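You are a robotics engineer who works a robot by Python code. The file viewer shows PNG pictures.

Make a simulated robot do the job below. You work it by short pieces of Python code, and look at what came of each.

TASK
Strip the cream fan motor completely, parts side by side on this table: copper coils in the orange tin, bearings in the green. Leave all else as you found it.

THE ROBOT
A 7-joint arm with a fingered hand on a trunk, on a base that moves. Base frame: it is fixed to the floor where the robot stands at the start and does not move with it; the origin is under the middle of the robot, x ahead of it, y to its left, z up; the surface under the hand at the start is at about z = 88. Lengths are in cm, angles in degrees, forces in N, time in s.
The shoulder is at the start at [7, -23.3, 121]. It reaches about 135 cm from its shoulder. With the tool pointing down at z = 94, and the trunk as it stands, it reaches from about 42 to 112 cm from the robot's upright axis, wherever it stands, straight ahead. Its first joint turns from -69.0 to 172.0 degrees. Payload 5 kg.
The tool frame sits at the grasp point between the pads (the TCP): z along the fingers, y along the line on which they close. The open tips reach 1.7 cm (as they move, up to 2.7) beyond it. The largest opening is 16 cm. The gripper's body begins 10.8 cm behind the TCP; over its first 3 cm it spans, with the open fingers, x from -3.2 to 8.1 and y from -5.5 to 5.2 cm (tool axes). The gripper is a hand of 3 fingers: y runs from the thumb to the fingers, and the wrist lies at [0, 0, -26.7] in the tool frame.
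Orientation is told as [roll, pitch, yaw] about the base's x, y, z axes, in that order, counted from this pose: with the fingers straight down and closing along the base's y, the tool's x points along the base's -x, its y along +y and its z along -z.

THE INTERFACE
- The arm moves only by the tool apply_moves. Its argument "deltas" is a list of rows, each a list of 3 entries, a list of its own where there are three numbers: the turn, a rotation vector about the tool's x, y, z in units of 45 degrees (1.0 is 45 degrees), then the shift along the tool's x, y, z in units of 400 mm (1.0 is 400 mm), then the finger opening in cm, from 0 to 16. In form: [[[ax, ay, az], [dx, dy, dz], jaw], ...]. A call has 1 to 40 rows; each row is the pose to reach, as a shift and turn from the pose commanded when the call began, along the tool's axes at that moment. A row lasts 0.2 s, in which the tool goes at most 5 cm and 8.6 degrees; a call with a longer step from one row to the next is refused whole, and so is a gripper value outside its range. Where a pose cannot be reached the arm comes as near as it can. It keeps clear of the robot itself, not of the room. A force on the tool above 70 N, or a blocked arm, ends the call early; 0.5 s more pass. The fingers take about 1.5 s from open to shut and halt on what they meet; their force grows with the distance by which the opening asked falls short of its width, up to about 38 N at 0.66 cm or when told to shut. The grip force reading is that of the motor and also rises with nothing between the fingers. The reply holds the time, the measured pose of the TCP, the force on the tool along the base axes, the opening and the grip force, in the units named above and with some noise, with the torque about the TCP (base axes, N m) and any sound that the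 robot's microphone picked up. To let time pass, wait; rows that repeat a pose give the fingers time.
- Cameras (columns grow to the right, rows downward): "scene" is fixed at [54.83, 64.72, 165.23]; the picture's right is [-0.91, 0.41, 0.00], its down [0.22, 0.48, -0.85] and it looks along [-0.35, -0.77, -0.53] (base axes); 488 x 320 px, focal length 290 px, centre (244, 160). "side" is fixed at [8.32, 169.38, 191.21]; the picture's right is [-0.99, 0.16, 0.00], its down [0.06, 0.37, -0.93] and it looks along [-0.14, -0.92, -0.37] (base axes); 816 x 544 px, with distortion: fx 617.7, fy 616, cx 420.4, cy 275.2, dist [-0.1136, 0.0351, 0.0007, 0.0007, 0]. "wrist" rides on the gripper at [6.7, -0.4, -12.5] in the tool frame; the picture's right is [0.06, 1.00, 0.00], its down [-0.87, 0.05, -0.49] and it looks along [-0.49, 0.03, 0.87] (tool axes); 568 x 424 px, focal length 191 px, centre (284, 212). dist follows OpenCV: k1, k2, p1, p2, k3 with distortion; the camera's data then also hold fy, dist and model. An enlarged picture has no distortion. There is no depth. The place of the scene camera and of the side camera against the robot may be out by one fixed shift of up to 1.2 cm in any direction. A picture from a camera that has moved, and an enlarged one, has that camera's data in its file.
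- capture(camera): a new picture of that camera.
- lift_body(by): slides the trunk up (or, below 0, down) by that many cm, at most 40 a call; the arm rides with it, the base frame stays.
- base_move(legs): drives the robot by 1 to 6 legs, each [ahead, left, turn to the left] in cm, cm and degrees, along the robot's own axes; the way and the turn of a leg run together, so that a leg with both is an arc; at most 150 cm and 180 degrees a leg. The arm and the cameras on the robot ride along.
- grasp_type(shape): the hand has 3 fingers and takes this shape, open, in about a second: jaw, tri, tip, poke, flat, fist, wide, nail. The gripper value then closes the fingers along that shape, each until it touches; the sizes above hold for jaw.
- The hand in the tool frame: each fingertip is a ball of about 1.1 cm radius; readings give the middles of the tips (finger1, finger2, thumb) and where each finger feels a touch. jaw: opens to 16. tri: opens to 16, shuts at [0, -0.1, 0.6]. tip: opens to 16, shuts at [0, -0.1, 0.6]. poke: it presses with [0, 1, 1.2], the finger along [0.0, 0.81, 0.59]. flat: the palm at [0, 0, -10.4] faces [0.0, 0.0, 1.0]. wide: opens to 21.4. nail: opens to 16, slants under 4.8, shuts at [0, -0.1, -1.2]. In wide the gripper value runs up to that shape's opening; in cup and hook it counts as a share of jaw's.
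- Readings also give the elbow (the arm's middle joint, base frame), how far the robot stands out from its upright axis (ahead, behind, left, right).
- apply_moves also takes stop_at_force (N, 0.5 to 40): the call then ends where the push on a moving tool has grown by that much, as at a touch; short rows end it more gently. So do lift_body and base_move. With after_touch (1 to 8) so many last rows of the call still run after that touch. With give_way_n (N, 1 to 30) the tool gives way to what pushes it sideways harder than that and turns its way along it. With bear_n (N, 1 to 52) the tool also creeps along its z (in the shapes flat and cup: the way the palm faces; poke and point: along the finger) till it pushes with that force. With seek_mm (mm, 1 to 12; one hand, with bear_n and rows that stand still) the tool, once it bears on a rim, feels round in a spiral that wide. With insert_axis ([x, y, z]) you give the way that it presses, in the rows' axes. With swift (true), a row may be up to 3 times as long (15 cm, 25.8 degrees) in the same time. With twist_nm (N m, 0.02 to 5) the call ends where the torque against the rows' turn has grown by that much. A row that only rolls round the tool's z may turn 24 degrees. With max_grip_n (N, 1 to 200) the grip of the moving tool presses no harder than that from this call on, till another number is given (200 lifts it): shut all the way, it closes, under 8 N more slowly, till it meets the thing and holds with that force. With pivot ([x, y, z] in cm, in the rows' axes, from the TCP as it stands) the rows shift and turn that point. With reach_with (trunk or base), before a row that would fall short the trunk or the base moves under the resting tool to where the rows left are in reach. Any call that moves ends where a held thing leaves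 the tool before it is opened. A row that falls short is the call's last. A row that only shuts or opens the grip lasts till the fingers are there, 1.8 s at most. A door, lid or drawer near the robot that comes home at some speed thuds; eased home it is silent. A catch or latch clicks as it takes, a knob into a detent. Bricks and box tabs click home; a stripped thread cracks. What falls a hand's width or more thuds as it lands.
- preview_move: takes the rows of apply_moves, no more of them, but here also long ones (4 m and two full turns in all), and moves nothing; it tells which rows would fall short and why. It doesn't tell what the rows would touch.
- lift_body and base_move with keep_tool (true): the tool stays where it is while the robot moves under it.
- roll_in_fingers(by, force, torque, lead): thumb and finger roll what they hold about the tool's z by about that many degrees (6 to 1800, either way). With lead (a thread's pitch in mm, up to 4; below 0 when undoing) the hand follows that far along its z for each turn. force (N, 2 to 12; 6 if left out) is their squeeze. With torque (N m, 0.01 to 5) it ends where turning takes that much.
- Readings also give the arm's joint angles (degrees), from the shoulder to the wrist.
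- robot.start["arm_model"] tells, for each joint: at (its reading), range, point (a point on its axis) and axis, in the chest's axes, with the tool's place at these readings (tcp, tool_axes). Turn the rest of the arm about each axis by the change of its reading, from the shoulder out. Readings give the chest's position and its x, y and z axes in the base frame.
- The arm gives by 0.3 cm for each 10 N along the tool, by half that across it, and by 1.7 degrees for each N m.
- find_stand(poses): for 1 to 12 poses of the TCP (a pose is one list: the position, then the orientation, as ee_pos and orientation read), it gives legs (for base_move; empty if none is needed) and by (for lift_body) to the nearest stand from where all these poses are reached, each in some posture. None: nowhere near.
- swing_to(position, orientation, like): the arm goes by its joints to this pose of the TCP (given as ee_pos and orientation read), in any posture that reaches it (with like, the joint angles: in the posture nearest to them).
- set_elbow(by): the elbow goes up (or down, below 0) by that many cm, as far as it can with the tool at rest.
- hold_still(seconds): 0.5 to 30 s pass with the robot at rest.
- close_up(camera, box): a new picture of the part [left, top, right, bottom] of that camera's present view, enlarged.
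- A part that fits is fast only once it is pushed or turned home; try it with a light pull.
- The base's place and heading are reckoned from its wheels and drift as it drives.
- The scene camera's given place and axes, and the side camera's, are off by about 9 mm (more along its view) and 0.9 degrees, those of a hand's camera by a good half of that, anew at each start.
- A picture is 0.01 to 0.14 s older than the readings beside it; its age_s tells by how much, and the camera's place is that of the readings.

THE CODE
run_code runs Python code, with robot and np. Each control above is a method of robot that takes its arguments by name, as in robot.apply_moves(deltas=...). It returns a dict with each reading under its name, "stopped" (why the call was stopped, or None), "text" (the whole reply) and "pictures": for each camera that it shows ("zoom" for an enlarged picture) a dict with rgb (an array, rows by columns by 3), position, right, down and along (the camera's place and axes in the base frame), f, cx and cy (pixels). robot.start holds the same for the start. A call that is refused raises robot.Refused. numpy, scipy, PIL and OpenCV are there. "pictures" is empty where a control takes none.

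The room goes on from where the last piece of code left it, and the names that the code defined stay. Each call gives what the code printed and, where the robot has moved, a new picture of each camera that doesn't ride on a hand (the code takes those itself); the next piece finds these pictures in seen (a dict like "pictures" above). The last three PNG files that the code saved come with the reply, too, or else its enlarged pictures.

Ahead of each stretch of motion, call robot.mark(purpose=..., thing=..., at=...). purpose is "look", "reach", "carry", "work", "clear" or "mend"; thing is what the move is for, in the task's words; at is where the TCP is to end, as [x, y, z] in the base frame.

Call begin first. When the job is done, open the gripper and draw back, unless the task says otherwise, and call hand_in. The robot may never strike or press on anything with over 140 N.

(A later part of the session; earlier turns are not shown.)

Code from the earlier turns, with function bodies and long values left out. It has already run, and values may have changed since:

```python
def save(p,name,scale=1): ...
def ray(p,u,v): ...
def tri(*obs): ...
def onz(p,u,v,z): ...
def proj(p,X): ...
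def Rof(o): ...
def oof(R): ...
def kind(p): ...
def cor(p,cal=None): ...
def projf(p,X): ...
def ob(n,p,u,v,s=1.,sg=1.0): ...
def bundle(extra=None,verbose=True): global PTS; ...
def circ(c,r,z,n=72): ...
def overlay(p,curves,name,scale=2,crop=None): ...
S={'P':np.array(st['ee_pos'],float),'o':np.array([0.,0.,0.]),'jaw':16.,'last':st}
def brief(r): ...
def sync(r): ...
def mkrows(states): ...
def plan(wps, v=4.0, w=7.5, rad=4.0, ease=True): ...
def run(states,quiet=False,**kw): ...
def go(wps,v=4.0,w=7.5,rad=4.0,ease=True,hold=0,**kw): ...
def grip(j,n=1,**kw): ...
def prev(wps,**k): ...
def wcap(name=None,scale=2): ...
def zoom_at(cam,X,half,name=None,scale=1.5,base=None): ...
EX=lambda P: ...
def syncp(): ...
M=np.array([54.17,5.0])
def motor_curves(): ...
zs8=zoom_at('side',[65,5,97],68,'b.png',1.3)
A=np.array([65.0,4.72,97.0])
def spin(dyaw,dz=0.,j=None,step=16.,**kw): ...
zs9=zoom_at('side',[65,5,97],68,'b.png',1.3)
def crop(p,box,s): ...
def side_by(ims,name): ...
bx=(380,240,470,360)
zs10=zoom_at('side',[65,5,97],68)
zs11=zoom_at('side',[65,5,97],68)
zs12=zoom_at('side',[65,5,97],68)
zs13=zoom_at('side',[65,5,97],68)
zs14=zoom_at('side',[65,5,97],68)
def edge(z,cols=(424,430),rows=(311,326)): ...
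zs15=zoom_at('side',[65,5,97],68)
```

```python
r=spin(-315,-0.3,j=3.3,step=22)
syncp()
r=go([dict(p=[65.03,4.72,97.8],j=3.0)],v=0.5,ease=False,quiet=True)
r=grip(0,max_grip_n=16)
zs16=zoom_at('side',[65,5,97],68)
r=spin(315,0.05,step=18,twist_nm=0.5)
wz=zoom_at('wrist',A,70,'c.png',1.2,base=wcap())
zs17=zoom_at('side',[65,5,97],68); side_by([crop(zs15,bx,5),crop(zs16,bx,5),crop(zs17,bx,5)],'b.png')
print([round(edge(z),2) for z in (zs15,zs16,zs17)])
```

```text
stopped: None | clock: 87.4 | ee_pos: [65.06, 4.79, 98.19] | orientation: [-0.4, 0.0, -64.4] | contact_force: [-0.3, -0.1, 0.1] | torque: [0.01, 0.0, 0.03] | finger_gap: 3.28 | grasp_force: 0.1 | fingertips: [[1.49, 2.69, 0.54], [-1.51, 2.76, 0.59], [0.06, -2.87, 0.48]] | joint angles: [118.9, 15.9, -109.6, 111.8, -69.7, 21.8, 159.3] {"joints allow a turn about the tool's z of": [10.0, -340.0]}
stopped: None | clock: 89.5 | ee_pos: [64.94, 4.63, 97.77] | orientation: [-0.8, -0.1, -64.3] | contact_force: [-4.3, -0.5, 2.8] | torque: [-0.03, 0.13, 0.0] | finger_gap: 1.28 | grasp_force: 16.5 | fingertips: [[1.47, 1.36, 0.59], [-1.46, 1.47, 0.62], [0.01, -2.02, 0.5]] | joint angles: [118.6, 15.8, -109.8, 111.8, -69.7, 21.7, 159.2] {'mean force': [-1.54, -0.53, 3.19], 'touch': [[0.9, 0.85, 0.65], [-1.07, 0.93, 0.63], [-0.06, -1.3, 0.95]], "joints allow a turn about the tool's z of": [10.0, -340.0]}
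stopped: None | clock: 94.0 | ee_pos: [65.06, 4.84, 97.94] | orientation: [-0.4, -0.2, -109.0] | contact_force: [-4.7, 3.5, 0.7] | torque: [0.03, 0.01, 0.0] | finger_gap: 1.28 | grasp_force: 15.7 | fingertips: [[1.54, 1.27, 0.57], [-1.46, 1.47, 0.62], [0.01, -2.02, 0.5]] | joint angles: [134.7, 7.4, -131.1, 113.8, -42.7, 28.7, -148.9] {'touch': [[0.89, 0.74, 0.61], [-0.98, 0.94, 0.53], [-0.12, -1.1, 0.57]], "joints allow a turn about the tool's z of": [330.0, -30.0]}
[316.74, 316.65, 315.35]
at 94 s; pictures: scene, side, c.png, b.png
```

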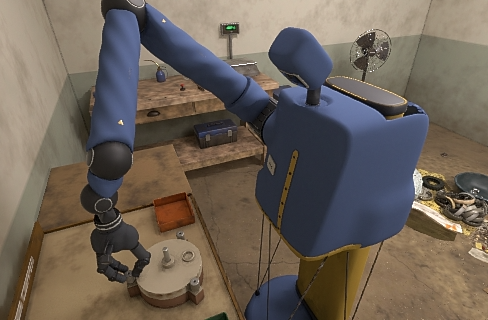

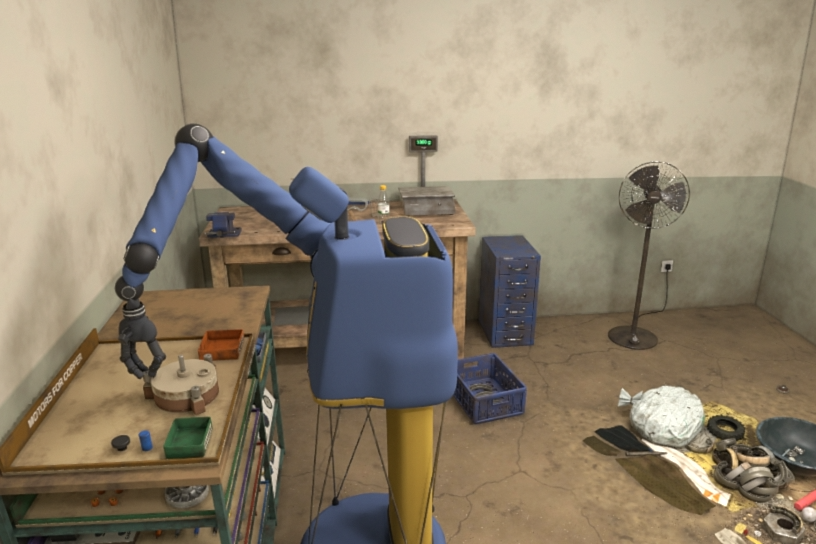

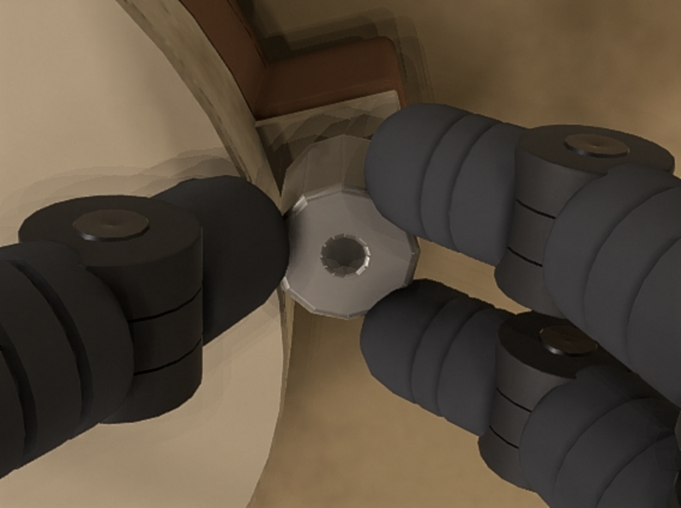

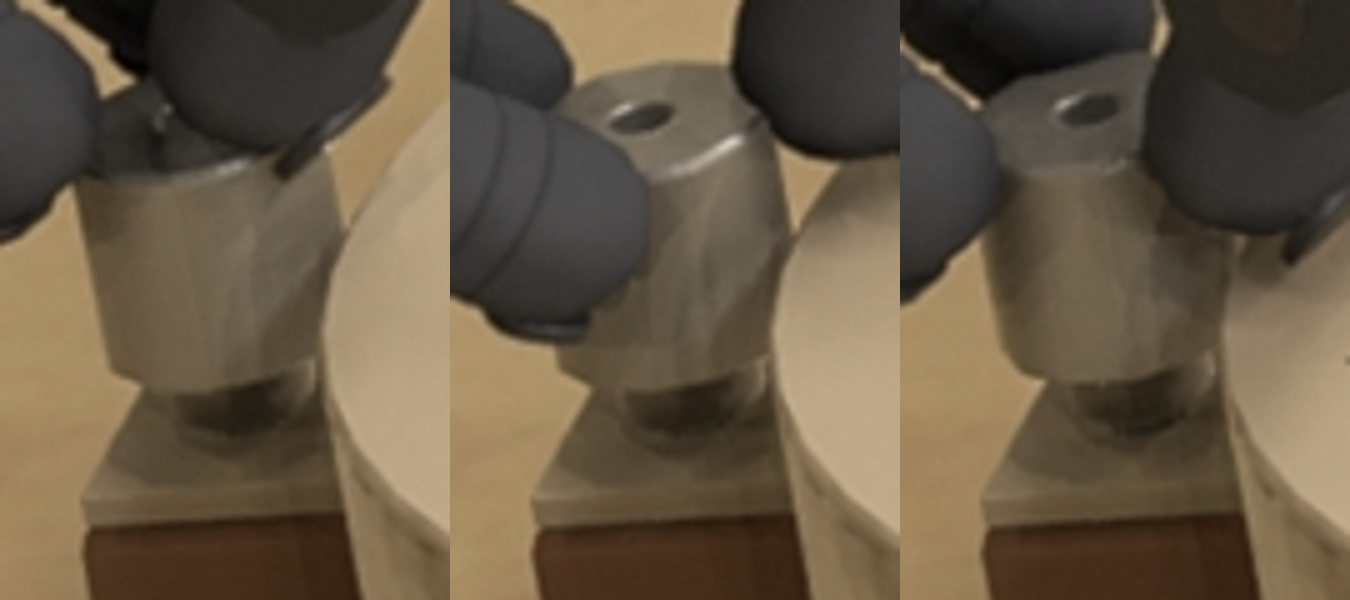

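```python
r=go([dict(z=S['P'][2]+0.6)],v=0.15,ease=False,stop_at_force=3.5)
zs18=zoom_at('side',[65,5,97],68); side_by([crop(zs17,bx,5),crop(zs18,bx,5)],'b.png'); print(edge(zs18))
```

```text
stopped: stopped in row 4: the force on the tool changed by as much as was asked; the commanded pose now lies on the row's line, as far along as the tool got | clock: 95.3 | ee_pos: [65.08, 4.83, 97.97] | orientation: [-0.6, 0.0, -108.7] | contact_force: [-5.0, 2.2, 0.0] | torque: [0.04, 0.05, 0.01] | finger_gap: 1.21 | grasp_force: 16.2 | fingertips: [[1.54, 1.27, 0.57], [-1.46, 1.47, 0.62], [0.01, -2.02, 0.5]] | joint angles: [134.7, 7.5, -131.1, 113.8, -42.6, 28.9, -149.4] {'touch': [[0.82, 0.87, 0.66], [-1.0, 0.9, 0.67], [-0.15, -1.07, 0.55]], "joints allow a turn about the tool's z of": [330.0, -30.0], 'stopped in row 4': "the force on the tool changed by as much as was asked; the commanded pose now lies on the row's line, as far along as the tool got"}
315.2797695262484
at 95 s; pictures: scene, side, b.png
```

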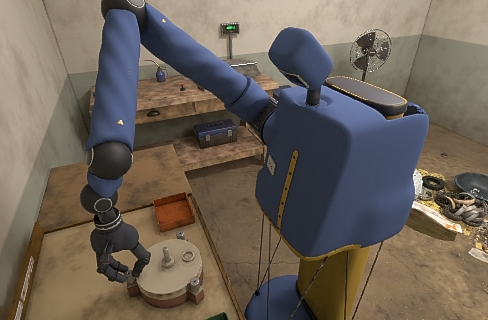

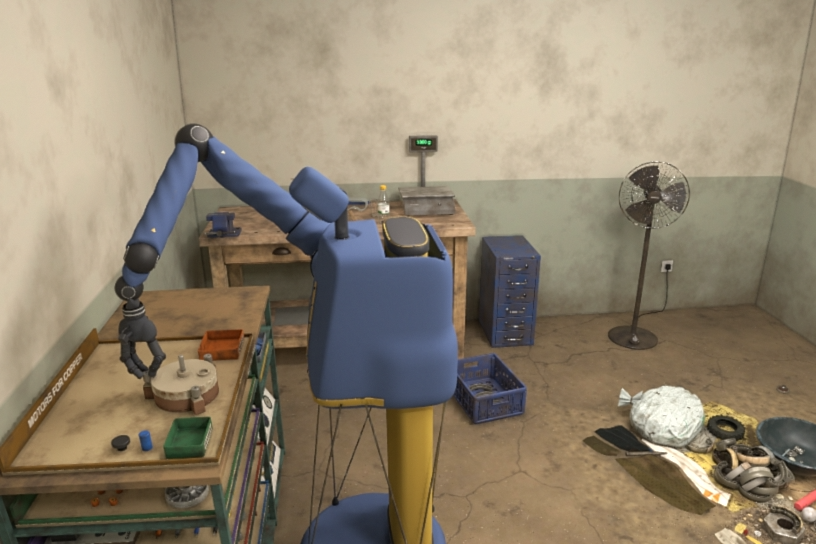

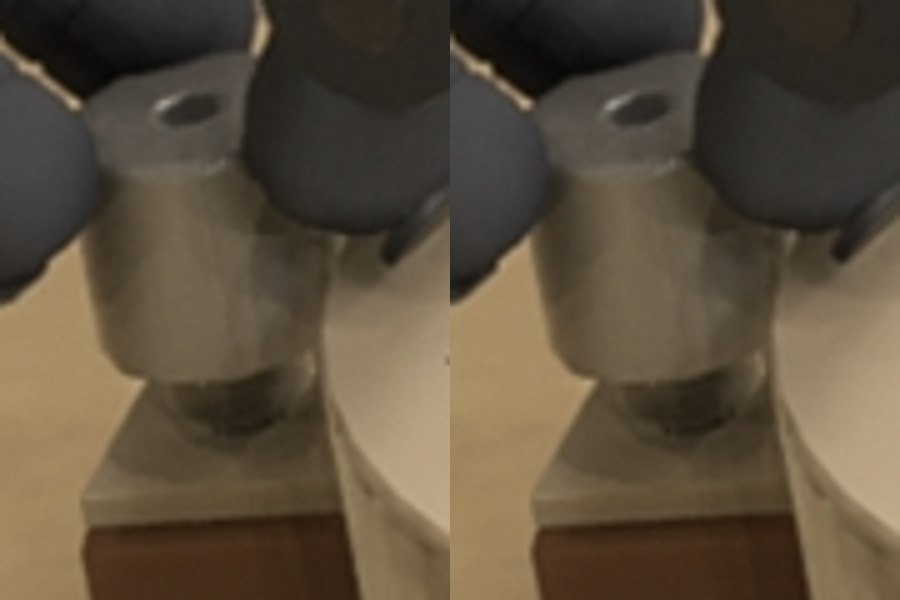

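```python
def unwrap_yaw(ref):
    S['o'][2]+=360*round((ref-S['o'][2])/360)
def spin(dyaw,dz=0.,j=None,step=16.,pre_open=False,quiet=False,**kw):
    n=int(np.ceil(abs(dyaw)/step))+2
    wts=np.ones(n); wts[0]=wts[-1]=0.35; wts[1]=wts[-2]=0.7
    t=np.cumsum(wts)/wts.sum()
    if pre_open: t=np.r_[0,t]
    jj=S['jaw'] if j is None else j
    rows=[[[0,0,-dyaw*a/45],[0,0,-dz*a/40],float(jj)] for a in t]
    y0=S['o'][2]
    r=robot.apply_moves(deltas=rows,**kw); S['last']=r; S['jaw']=jj
    if r['stopped']: sync(r); unwrap_yaw(y0+dyaw/2)
    else: S['o']=S['o']+[0,0,dyaw]; S['P']=S['P']+[0,0,dz]
    if not quiet: brief(r)
    return r
def short(tag,r): print(tag,'stop' if r['stopped'] else '',r['clock'],r['ee_pos'],r['orientation'],'F',r['contact_force'],'T',r['torque'],'gap',r['finger_gap'],'g',r['grasp_force'],'j7',r['joint angles'][6],r.get('heard',''))
def stroke(c,zg,ang=315,pull=True):
    r=spin(-ang,0.08,j=3.2,step=22,pre_open=True,quiet=True); short('back',r)
    y=S['o'][2]; sync(r); unwrap_yaw(y); y=S['o'][2]
    r=run([np.r_[c[0],c[1],zg,0,0,y,3.0],np.r_[c[0],c[1],zg,0,0,y,0],np.r_[c[0],c[1],zg,0,0,y,0]],max_grip_n=16,quiet=True); short('grip',r)
    r=spin(ang,0.08,step=20,twist_nm=0.5,quiet=True); short('turn',r)
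    if r['stopped']: return 'stuck'
    if not pull: return 'held'
    y=S['o'][2]
    r=go([dict(z=S['P'][2]+0.6)],v=0.15,ease=False,stop_at_force=4,quiet=True); short('pull',r); unwrap_yaw(y)
    return 'held' if r['stopped'] else 'free'
unwrap_yaw(250)
zz=[zs18]
for k in range(2):
    res=stroke(A+[0.03,0,0],97.85)
    zz.append(zoom_at('side',[65,5,97],68)); print(res,edge(zz[-1],rows=(305,322)))
    if res!='held': break
side_by([crop(z,bx,5) for z in zz],'b.png')
```

```text
back  101.2 [65.29, 4.68, 97.98] [-0.7, -0.2, -64.6] F [-0.5, 0.3, -0.1] T [0.01, 0.0, 0.01] gap 3.14 g 0.0 j7 159.1 
grip  102.6 [64.89, 4.73, 97.8] [-0.1, -0.1, -64.4] F [-0.2, -0.9, 0.3] T [0.0, 0.01, 0.02] gap 1.27 g 11.2 j7 159.8 
turn  106.7 [64.9, 4.94, 97.99] [0.1, 0.2, -109.1] F [1.7, 0.1, -0.1] T [0.02, -0.02, -0.02] gap 1.35 g 16.1 j7 -148.3 
pull stop 107.8 [64.91, 4.93, 98.02] [0.1, 0.1, -109.2] F [-0.4, 2.3, -0.4] T [0.01, 0.02, 0.02] gap 1.36 g 16.4 j7 -148.3 
held 313.71045576407505
back  112.7 [64.85, 4.91, 98.05] [0.2, -0.1, -64.4] F [-0.6, -0.2, -0.4] T [-0.01, -0.03, -0.02] gap 3.22 g 0.0 j7 159.6 
grip  114.6 [65.14, 4.59, 97.87] [0.2, 0.0, -64.3] F [1.0, 0.7, 0.0] T [0.01, -0.01, 0.04] gap 1.61 g 15.8 j7 159.1 
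turn  118.8 [65.23, 4.49, 97.96] [0.0, 0.3, -109.3] F [-1.5, 1.2, 0.2] T [0.04, 0.03, 0.02] gap 1.54 g 11.1 j7 -148.1 
pull  120.1 [64.97, 4.55, 98.57] [0.0, 0.4, -109.4] F [0.1, 0.2, -0.4] T [-0.02, 0.02, -0.04] gap 1.58 g 11.5 j7 -147.9 
free 307.50155279503105
at 120 s; pictures: scene, side, b.png
```

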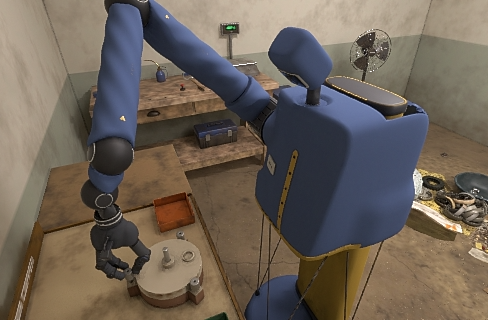

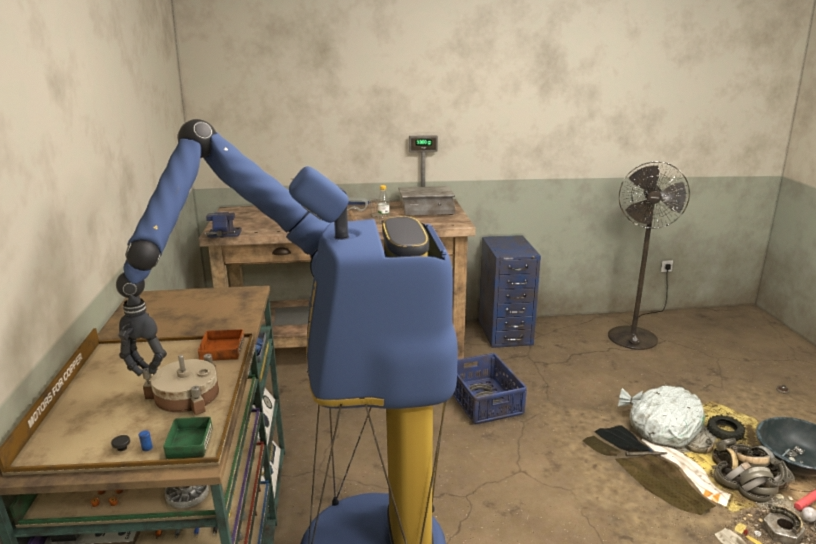

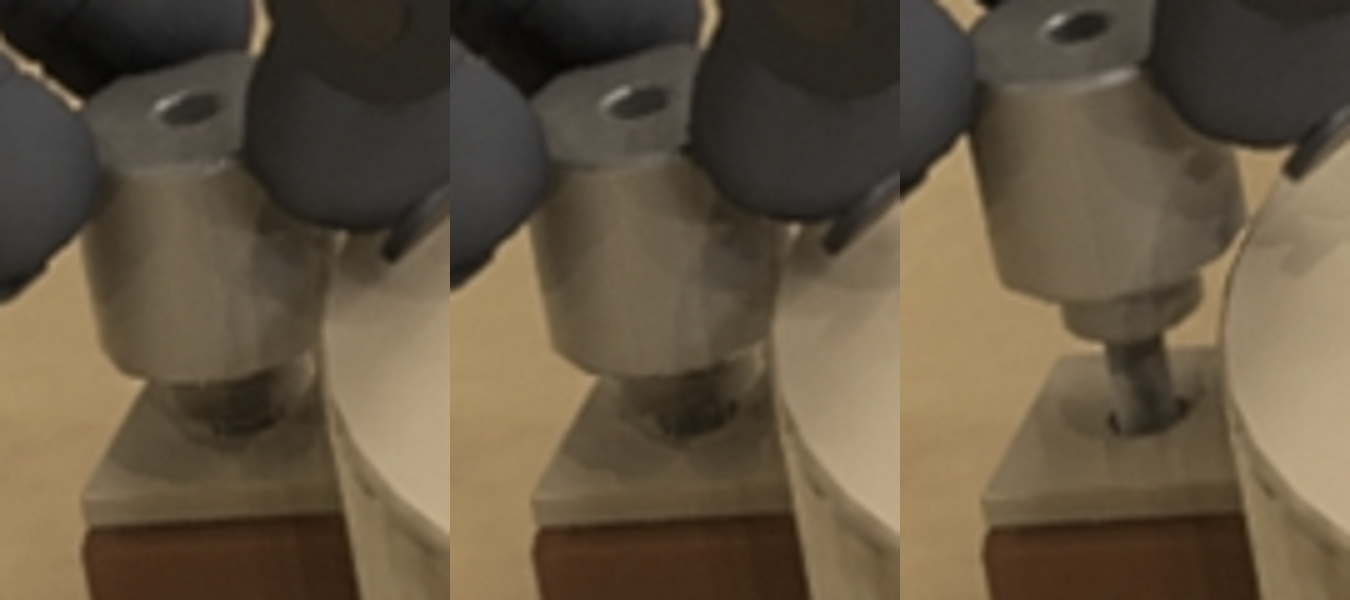

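```python
robot.mark(purpose='carry',thing='far cover screw to the table',at=[62,-14,92.5])
r=go([dict(z=101.5)],v=1.0)
zq=zoom_at('side',[65,5,98],68); crop(zq,(300,130,540,380),4).save('a.png')
zr=zoom_at('scene',[65,5,98],41,'b.png',2)
wz=zoom_at('wrist',[65,4.7,100],70,'c.png',1.2,base=wcap())
```

```text
stopped: None | clock: 121.3 | ee_pos: [65.08, 4.62, 101.74] | orientation: [0.0, 0.4, -109.4] | contact_force: [0.9, -0.1, -0.6] | torque: [0.03, 0.01, 0.01] | finger_gap: 1.58 | grasp_force: 11.5 | fingertips: [[1.43, 1.53, 0.6], [-1.53, 1.23, 0.59], [-0.02, -2.07, 0.46]] | joint angles: [138.6, 7.8, -131.5, 114.0, -41.5, 31.7, -148.4] {'touch': [[1.01, 0.85, 0.46], [-0.89, 0.7, 0.62], [0.22, -1.24, 0.48]], "joints allow a turn about the tool's z of": [330.0, -30.0]}
at 121 s; pictures: scene, side, a.png, b.png, c.png
```

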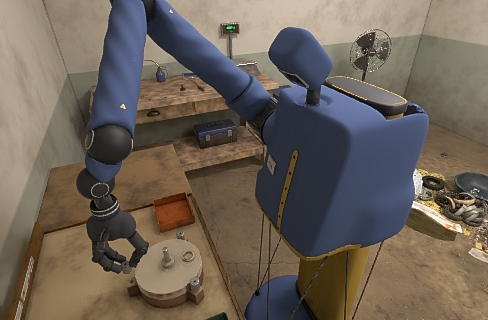

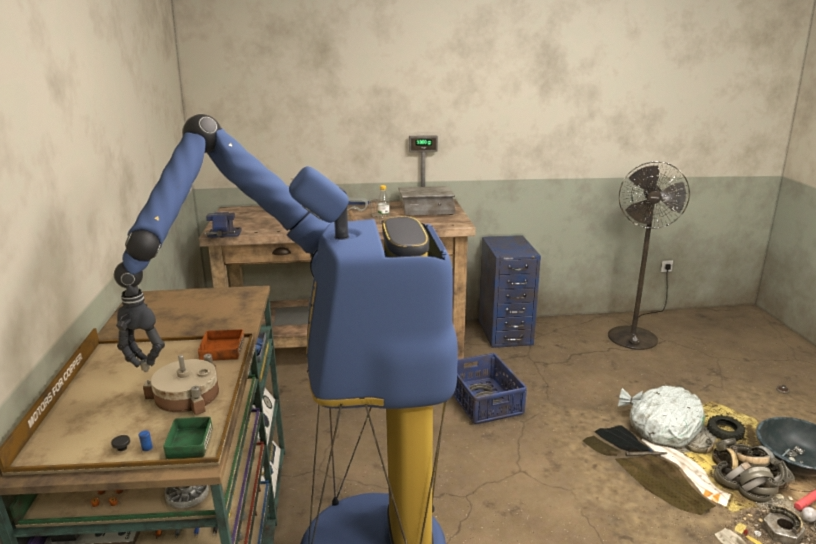

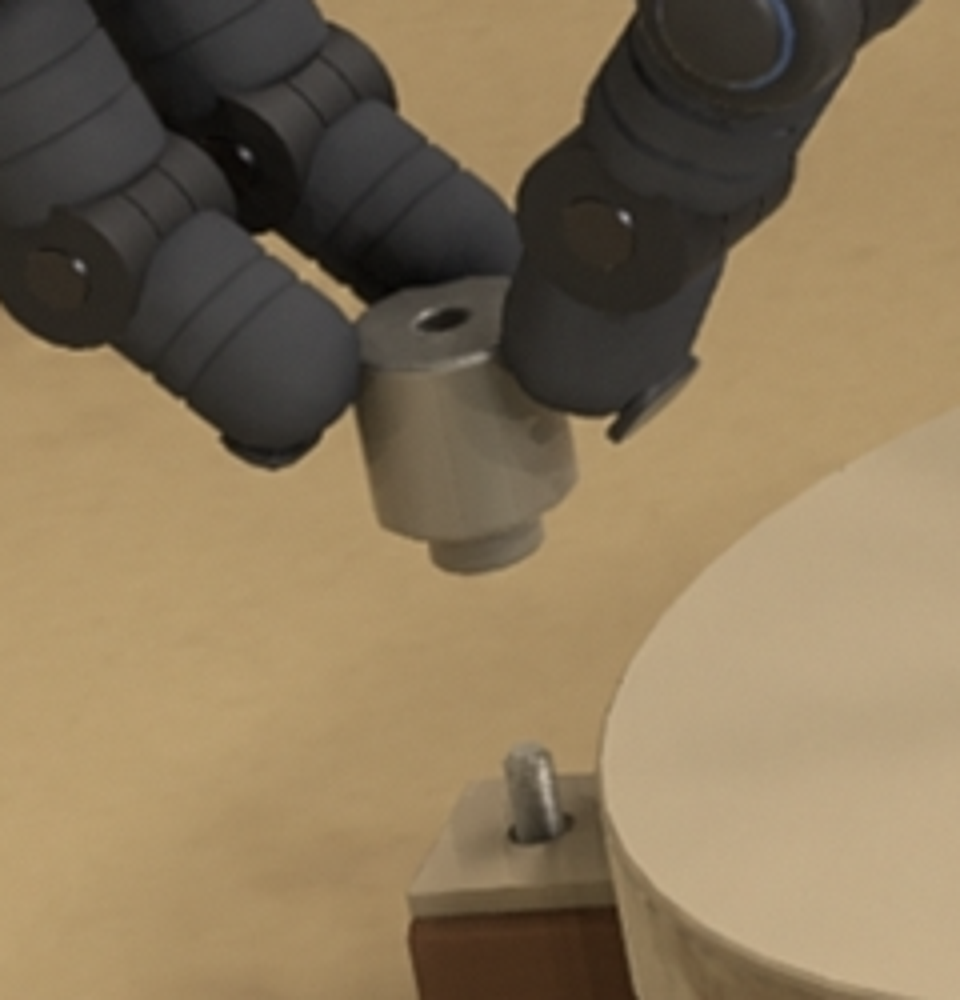

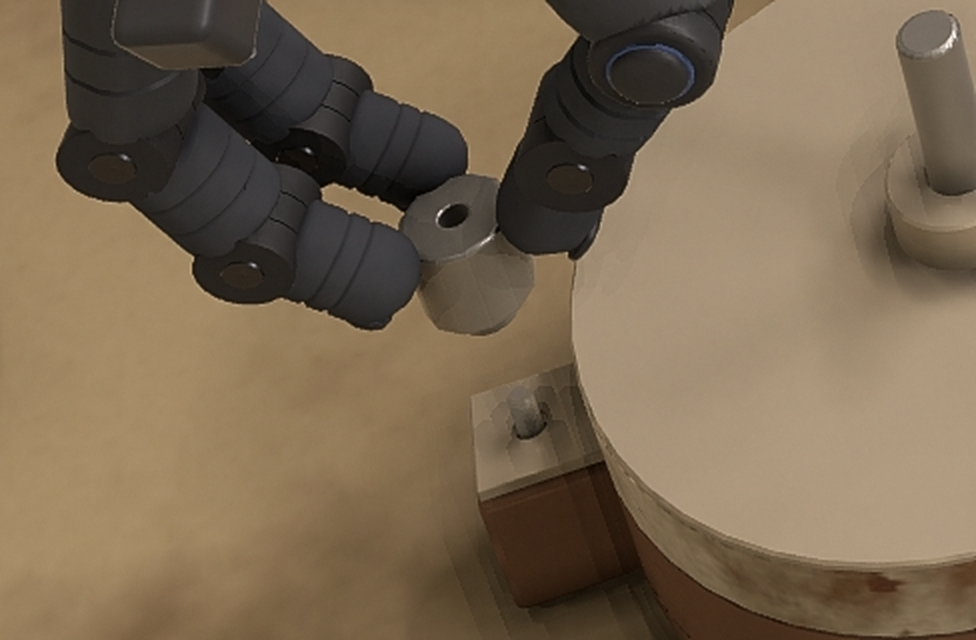

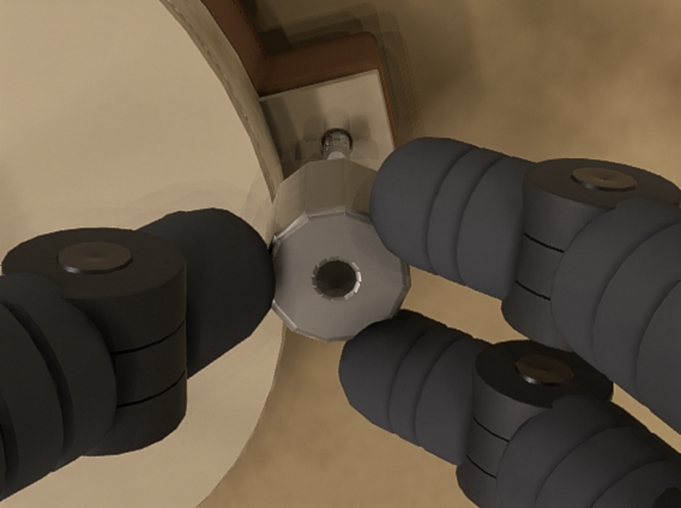

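```python
syncp()
robot.mark(purpose='carry',thing='far cover nut to the table',at=[62,-25.5,92.9])
r=go([dict(p=[63,-12,101.5],yaw=175),dict(p=[62,-25.5,99],yaw=100),dict(z=93.7,yaw=90)],w=8.4,rad=4)
r=go([dict(z=92.2)],v=0.25,ease=False,stop_at_force=2.0)
zq=zoom_at('side',[62,-25.5,92],68,'a.png',1.3); zr=zoom_at('scene',[62,-25.5,92],41,'b.png',2)
```

```text
stopped: None | clock: 126.1 | ee_pos: [62.27, -25.74, 93.24] | orientation: [0.3, -0.1, 90.2] | contact_force: [-0.7, -0.3, -1.2] | torque: [0.03, 0.0, 0.04] | finger_gap: 1.57 | grasp_force: 16.1 | fingertips: [[1.55, 1.58, 0.48], [-1.48, 1.12, 0.52], [-0.02, -2.07, 0.46]] | joint angles: [127.1, 44.2, -128.0, 125.6, -67.0, 14.9, -14.6] {'touch': [[0.97, 0.91, 0.49], [-0.82, 0.59, 0.44], [0.2, -1.19, 0.48]], "joints allow a turn about the tool's z of": [180.0, -160.0]}
stopped: stopped in row 5: the force on the tool changed by as much as was asked; the commanded pose now lies on the row's line, as far along as the tool got | clock: 127.5 | ee_pos: [62.0, -25.57, 92.89] | orientation: [0.2, -0.1, 90.2] | contact_force: [0.5, -0.5, -0.3] | torque: [0.0, 0.0, 0.01] | finger_gap: 1.62 | grasp_force: 16.7 | fingertips: [[1.53, 1.33, 0.52], [-1.48, 1.12, 0.52], [-0.02, -2.07, 0.46]] | joint angles: [126.6, 44.2, -127.9, 125.9, -66.9, 14.4, -14.2] {'touch': [[1.01, 0.79, 0.52], [-0.94, 0.59, 0.47], [0.17, -1.3, 0.45]], "joints allow a turn about the tool's z of": [180.0, -160.0], 'stopped in row 5': "the force on the tool changed by as much as was asked; the commanded pose now lies on the row's line, as far along as the tool got"}
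at 128 s; pictures: scene, side, a.png, b.png
```

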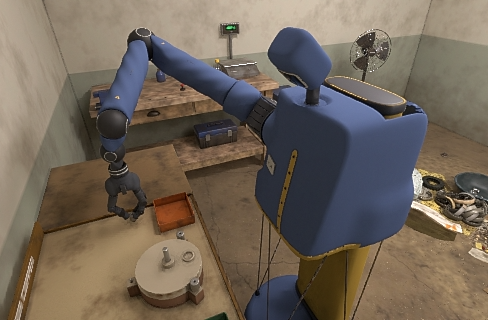

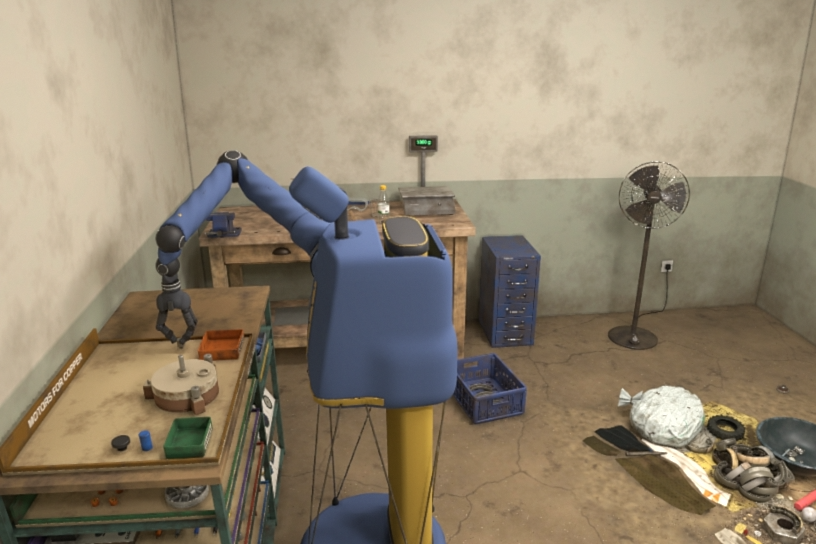

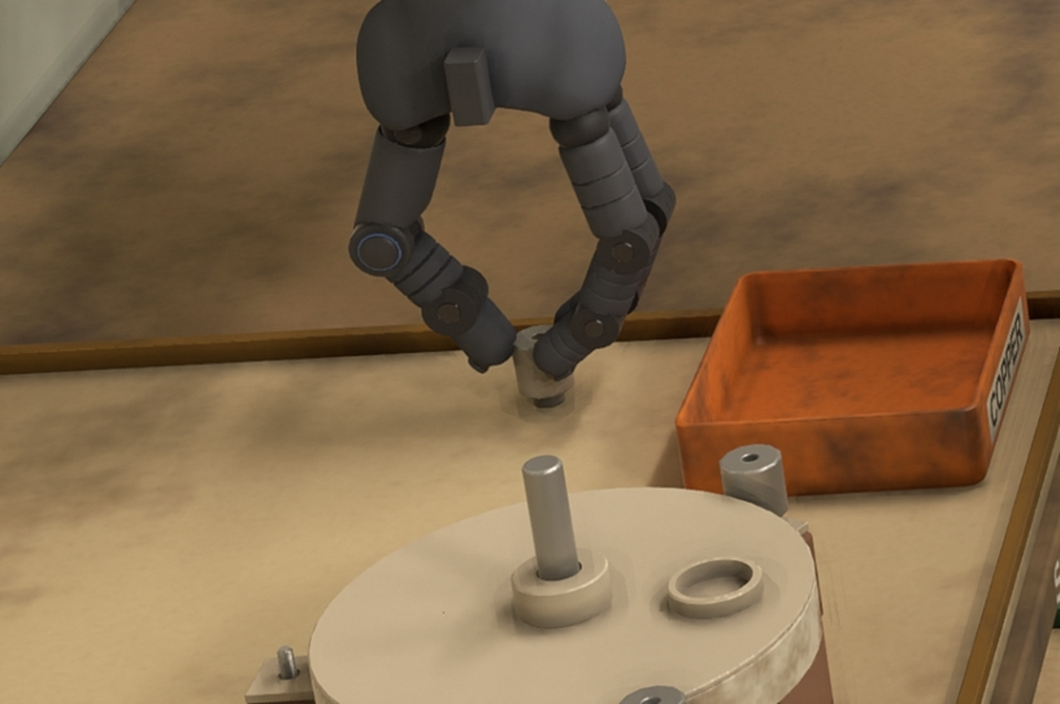

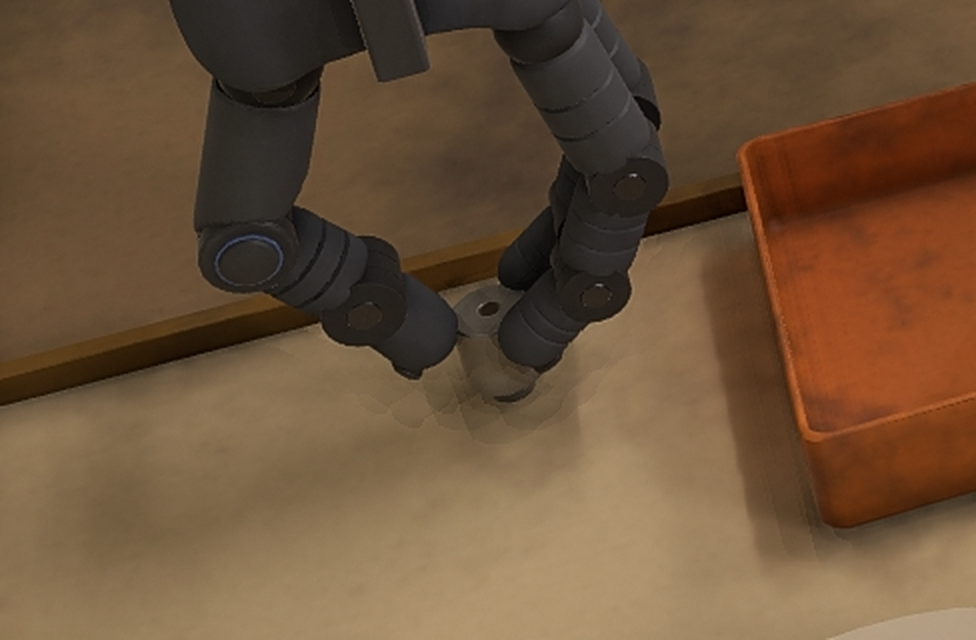

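```python
C=PTS['C'].copy(); B=PTS['B'].copy(); print(B,C)
def prevs(states):
    Rc=Rof(S['o'])
    r=robot.preview_move(deltas=mkrows(np.array(states,float))); print(r['text'].split('\n')[0])
for c,y0s in ((C,(-50,-40)),(B,(-45,-35))):
    for y0 in y0s:
        sts=[np.r_[62,-25.5,100,0,0,80,3.2],np.r_[55,-14,102,0,0,20,3.2],np.r_[c[0],c[1],101,0,0,y0,3.2],np.r_[c[0],c[1],97.8,0,0,y0,3.2]]+[np.r_[c[0],c[1],97.8,0,0,y0+a,3.2] for a in range(30,331,30)]
        print(c,y0); prevs(sts)
```

```text
[48.94816773 14.44470985 97.01074953] [48.4959536  -4.20233024 97.02828094]
[48.4959536  -4.20233024 97.02828094] -50
would fall short: row 15 (row 15: joint 5, 7 at its end (1 is at the shoulder); short by 0.3 cm and 17.0 degrees; another posture of the arm reaches the last pose; with reach_with the robot looks for a place from which the rows are in reach)
[48.4959536  -4.20233024 97.02828094] -40
would fall short: row 15 (row 15: joint 5, 7 at its end (1 is at the shoulder); short by 0.1 cm and 8.0 degrees; the last pose is in reach with the trunk moved by -25.0 cm; with reach_with the robot looks for a place from which the rows are in reach)
[48.94816773 14.44470985 97.01074953] -45
would fall short: row 15 (row 15: joint 5, 7 at its end (1 is at the shoulder); short by 0.2 cm and 18.0 degrees; another posture of the arm reaches the last pose; with reach_with the robot looks for a place from which the rows are in reach)
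[48.94816773 14.44470985 97.01074953] -35
would fall short: row 15 (row 15: joint 5, 7 at its end (1 is at the shoulder); short by 0.1 cm and 8.0 degrees; another posture of the arm reaches the last pose; with reach_with the robot looks for a place from which the rows are in reach)
at 128 s; pictures: scene, side
```

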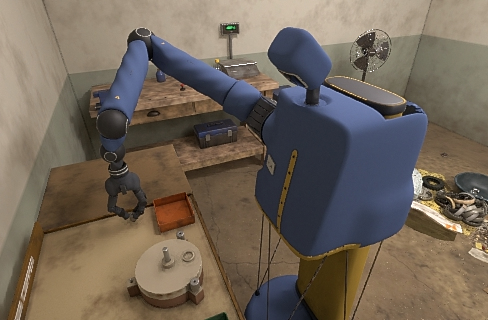

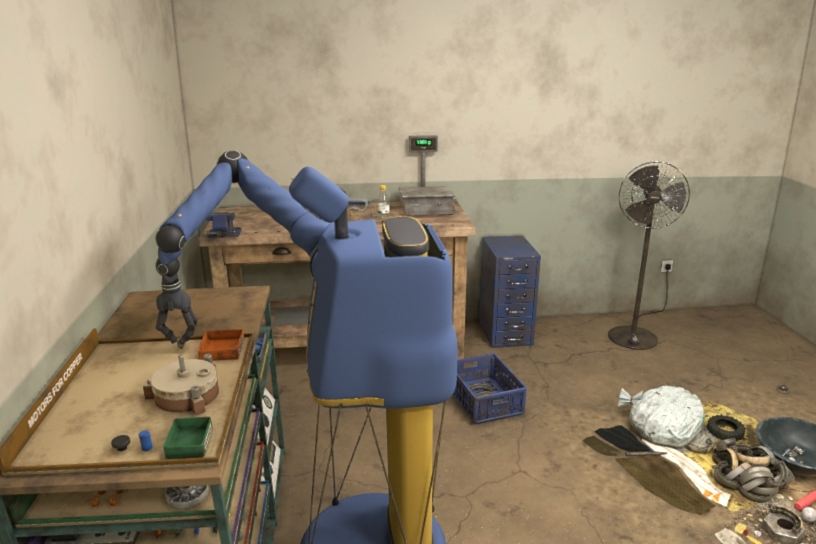

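```python
robot.mark(purpose='clear',thing='far cover nut',at=[62,-25.5,97])
r=grip(3.2,quiet=True)
robot.mark(purpose='reach',thing='right cover nut',at=[C[0],C[1],97.8])
r=go([dict(z=96,yaw=90,r=1.5),dict(p=[57,-18,101],yaw=45),dict(p=[C[0],C[1],101],yaw=-35,r=2),dict(z=99,yaw=-42)],w=8.4,rad=4)
w=wcap(); zwc=zoom_at('wrist',C,70,base=w); overlay(zwc,[circ(C,1.2,97),C,circ(M,9.35,96)],'a.png',2)
zC0=zoom_at('side',C,68,'b.png',1.3); print(projf(cor(zC0),C))
```

```text
stopped: None | clock: 132.9 | ee_pos: [48.34, -4.09, 98.9] | orientation: [0.4, -0.1, -42.6] | contact_force: [-0.3, -0.8, -0.2] | torque: [0.01, 0.01, 0.0] | finger_gap: 3.03 | grasp_force: 0.1 | fingertips: [[1.5, 2.61, 0.52], [-1.47, 2.61, 0.65], [0.05, -2.89, 0.43]] | joint angles: [125.4, 25.5, -108.0, 138.0, -65.0, 19.4, 154.3] {"joints allow a turn about the tool's z of": [20.0, -320.0]}
[415.92792844 266.42172717]
at 133 s; pictures: scene, side, a.png, b.png
```

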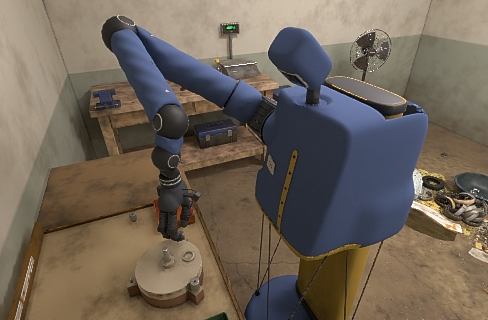

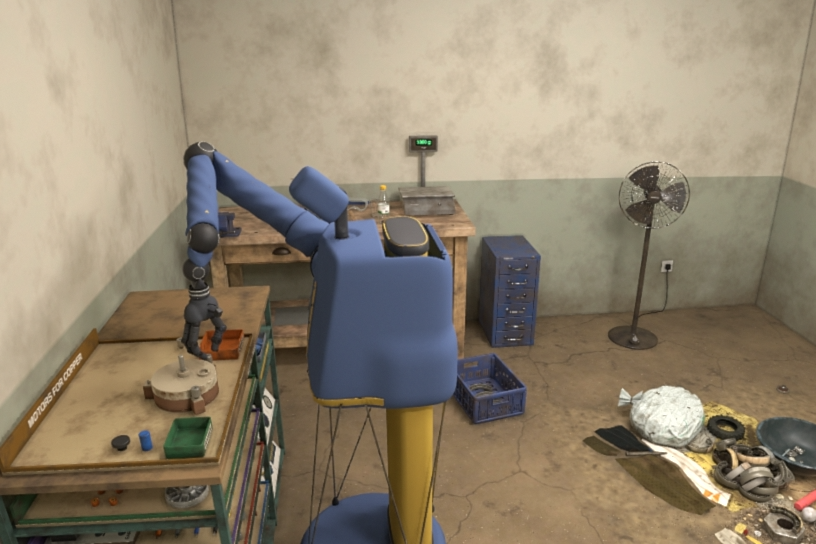

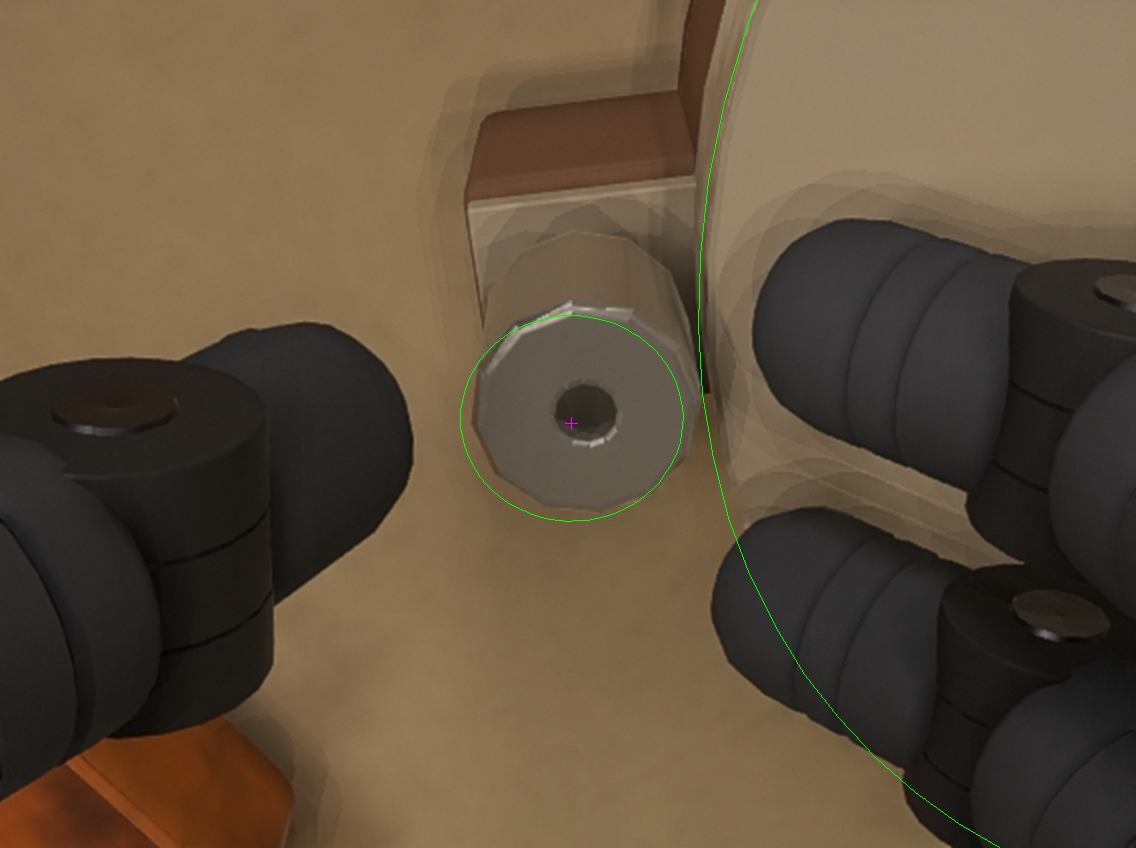

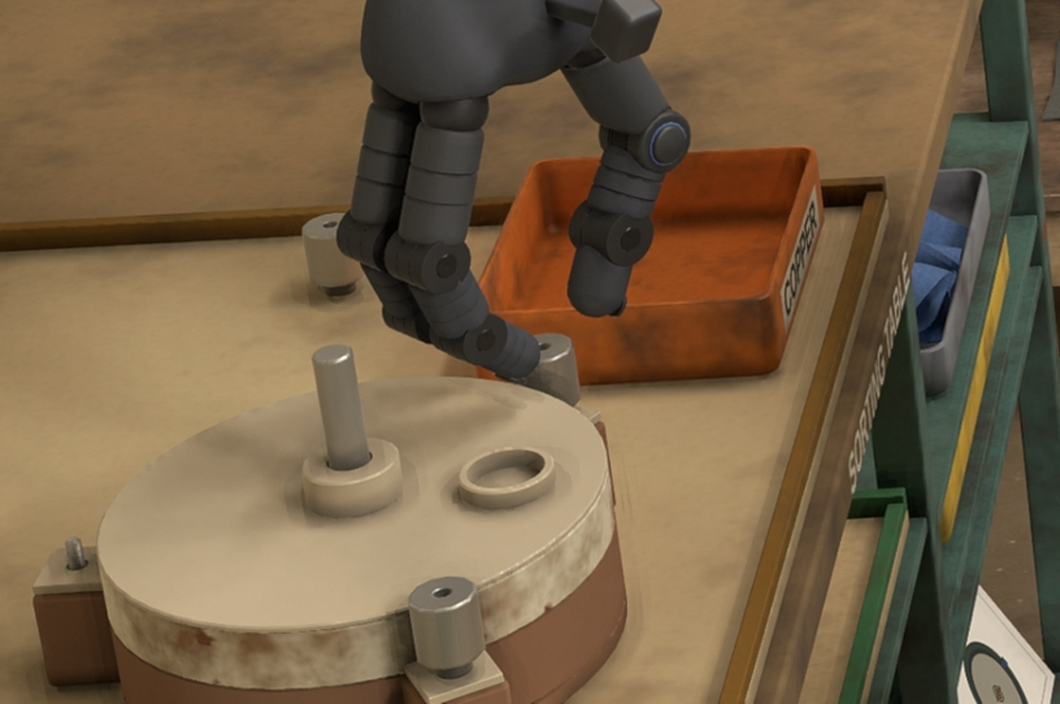

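```python
Cc=onz(cor(zwc),586/2,411/2,97.0); print(Cc)
C=np.array([48.5,-4.05,97.0])
sync(S['last']); y=S['o'][2]
r=run([np.r_[C[0],C[1],98.2,0,0,y,3.0],np.r_[C[0],C[1],97.75,0,0,y,3.0],np.r_[C[0],C[1],97.75,0,0,y,0],np.r_[C[0],C[1],97.75,0,0,y,0]],max_grip_n=16)
wa=zoom_at('wrist',C,70,'a.png',1.2,base=wcap())
robot.mark(purpose='work',thing='right cover nut: unscrew',at=[C[0],C[1],97.9])
r=spin(305,0.0,step=16,twist_nm=0.5)
wb=zoom_at('wrist',C,70,'c.png',1.2,base=wcap())
zC1=zoom_at('side',C,68); bc=(375,235,465,335); side_by([crop(zC0,bc,6),crop(zC1,bc,6)],'b.png')
```

```text
[48.49 -4.   97.  ]
stopped: None | clock: 135.2 | ee_pos: [48.68, -4.12, 97.97] | orientation: [-0.2, -0.1, -42.4] | contact_force: [-0.3, 0.5, 0.7] | torque: [0.03, 0.01, 0.0] | finger_gap: 1.28 | grasp_force: 9.0 | fingertips: [[1.44, 1.29, 0.63], [-1.53, 1.34, 0.52], [0.0, -2.1, 0.61]] | joint angles: [124.7, 24.9, -109.0, 137.6, -64.8, 18.5, 153.9] {'mean force': [0.17, 0.59, 0.92], 'touch': [[0.93, 0.88, 0.99], [-0.9, 0.87, 1.05], [-0.11, -1.16, 1.02]], "joints allow a turn about the tool's z of": [20.0, -320.0]}
stopped: None | clock: 140.2 | ee_pos: [48.72, -4.1, 97.94] | orientation: [-0.3, -0.2, -97.3] | contact_force: [-2.5, 0.3, 5.8] | torque: [0.0, 0.01, -0.04] | finger_gap: 1.35 | grasp_force: 4.8 | fingertips: [[1.46, 1.23, 0.66], [-1.46, 1.31, 0.51], [0.04, -2.17, 0.36]] | joint angles: [129.6, 23.2, -114.6, 137.5, -58.8, 19.3, -151.1] {'touch': [[0.81, 0.73, 1.01], [-1.05, 0.71, 1.07], [-0.14, -1.28, 1.09]], "joints allow a turn about the tool's z of": [320.0, -20.0]}
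at 140 s; pictures: scene, side, a.png, c.png, b.png
```

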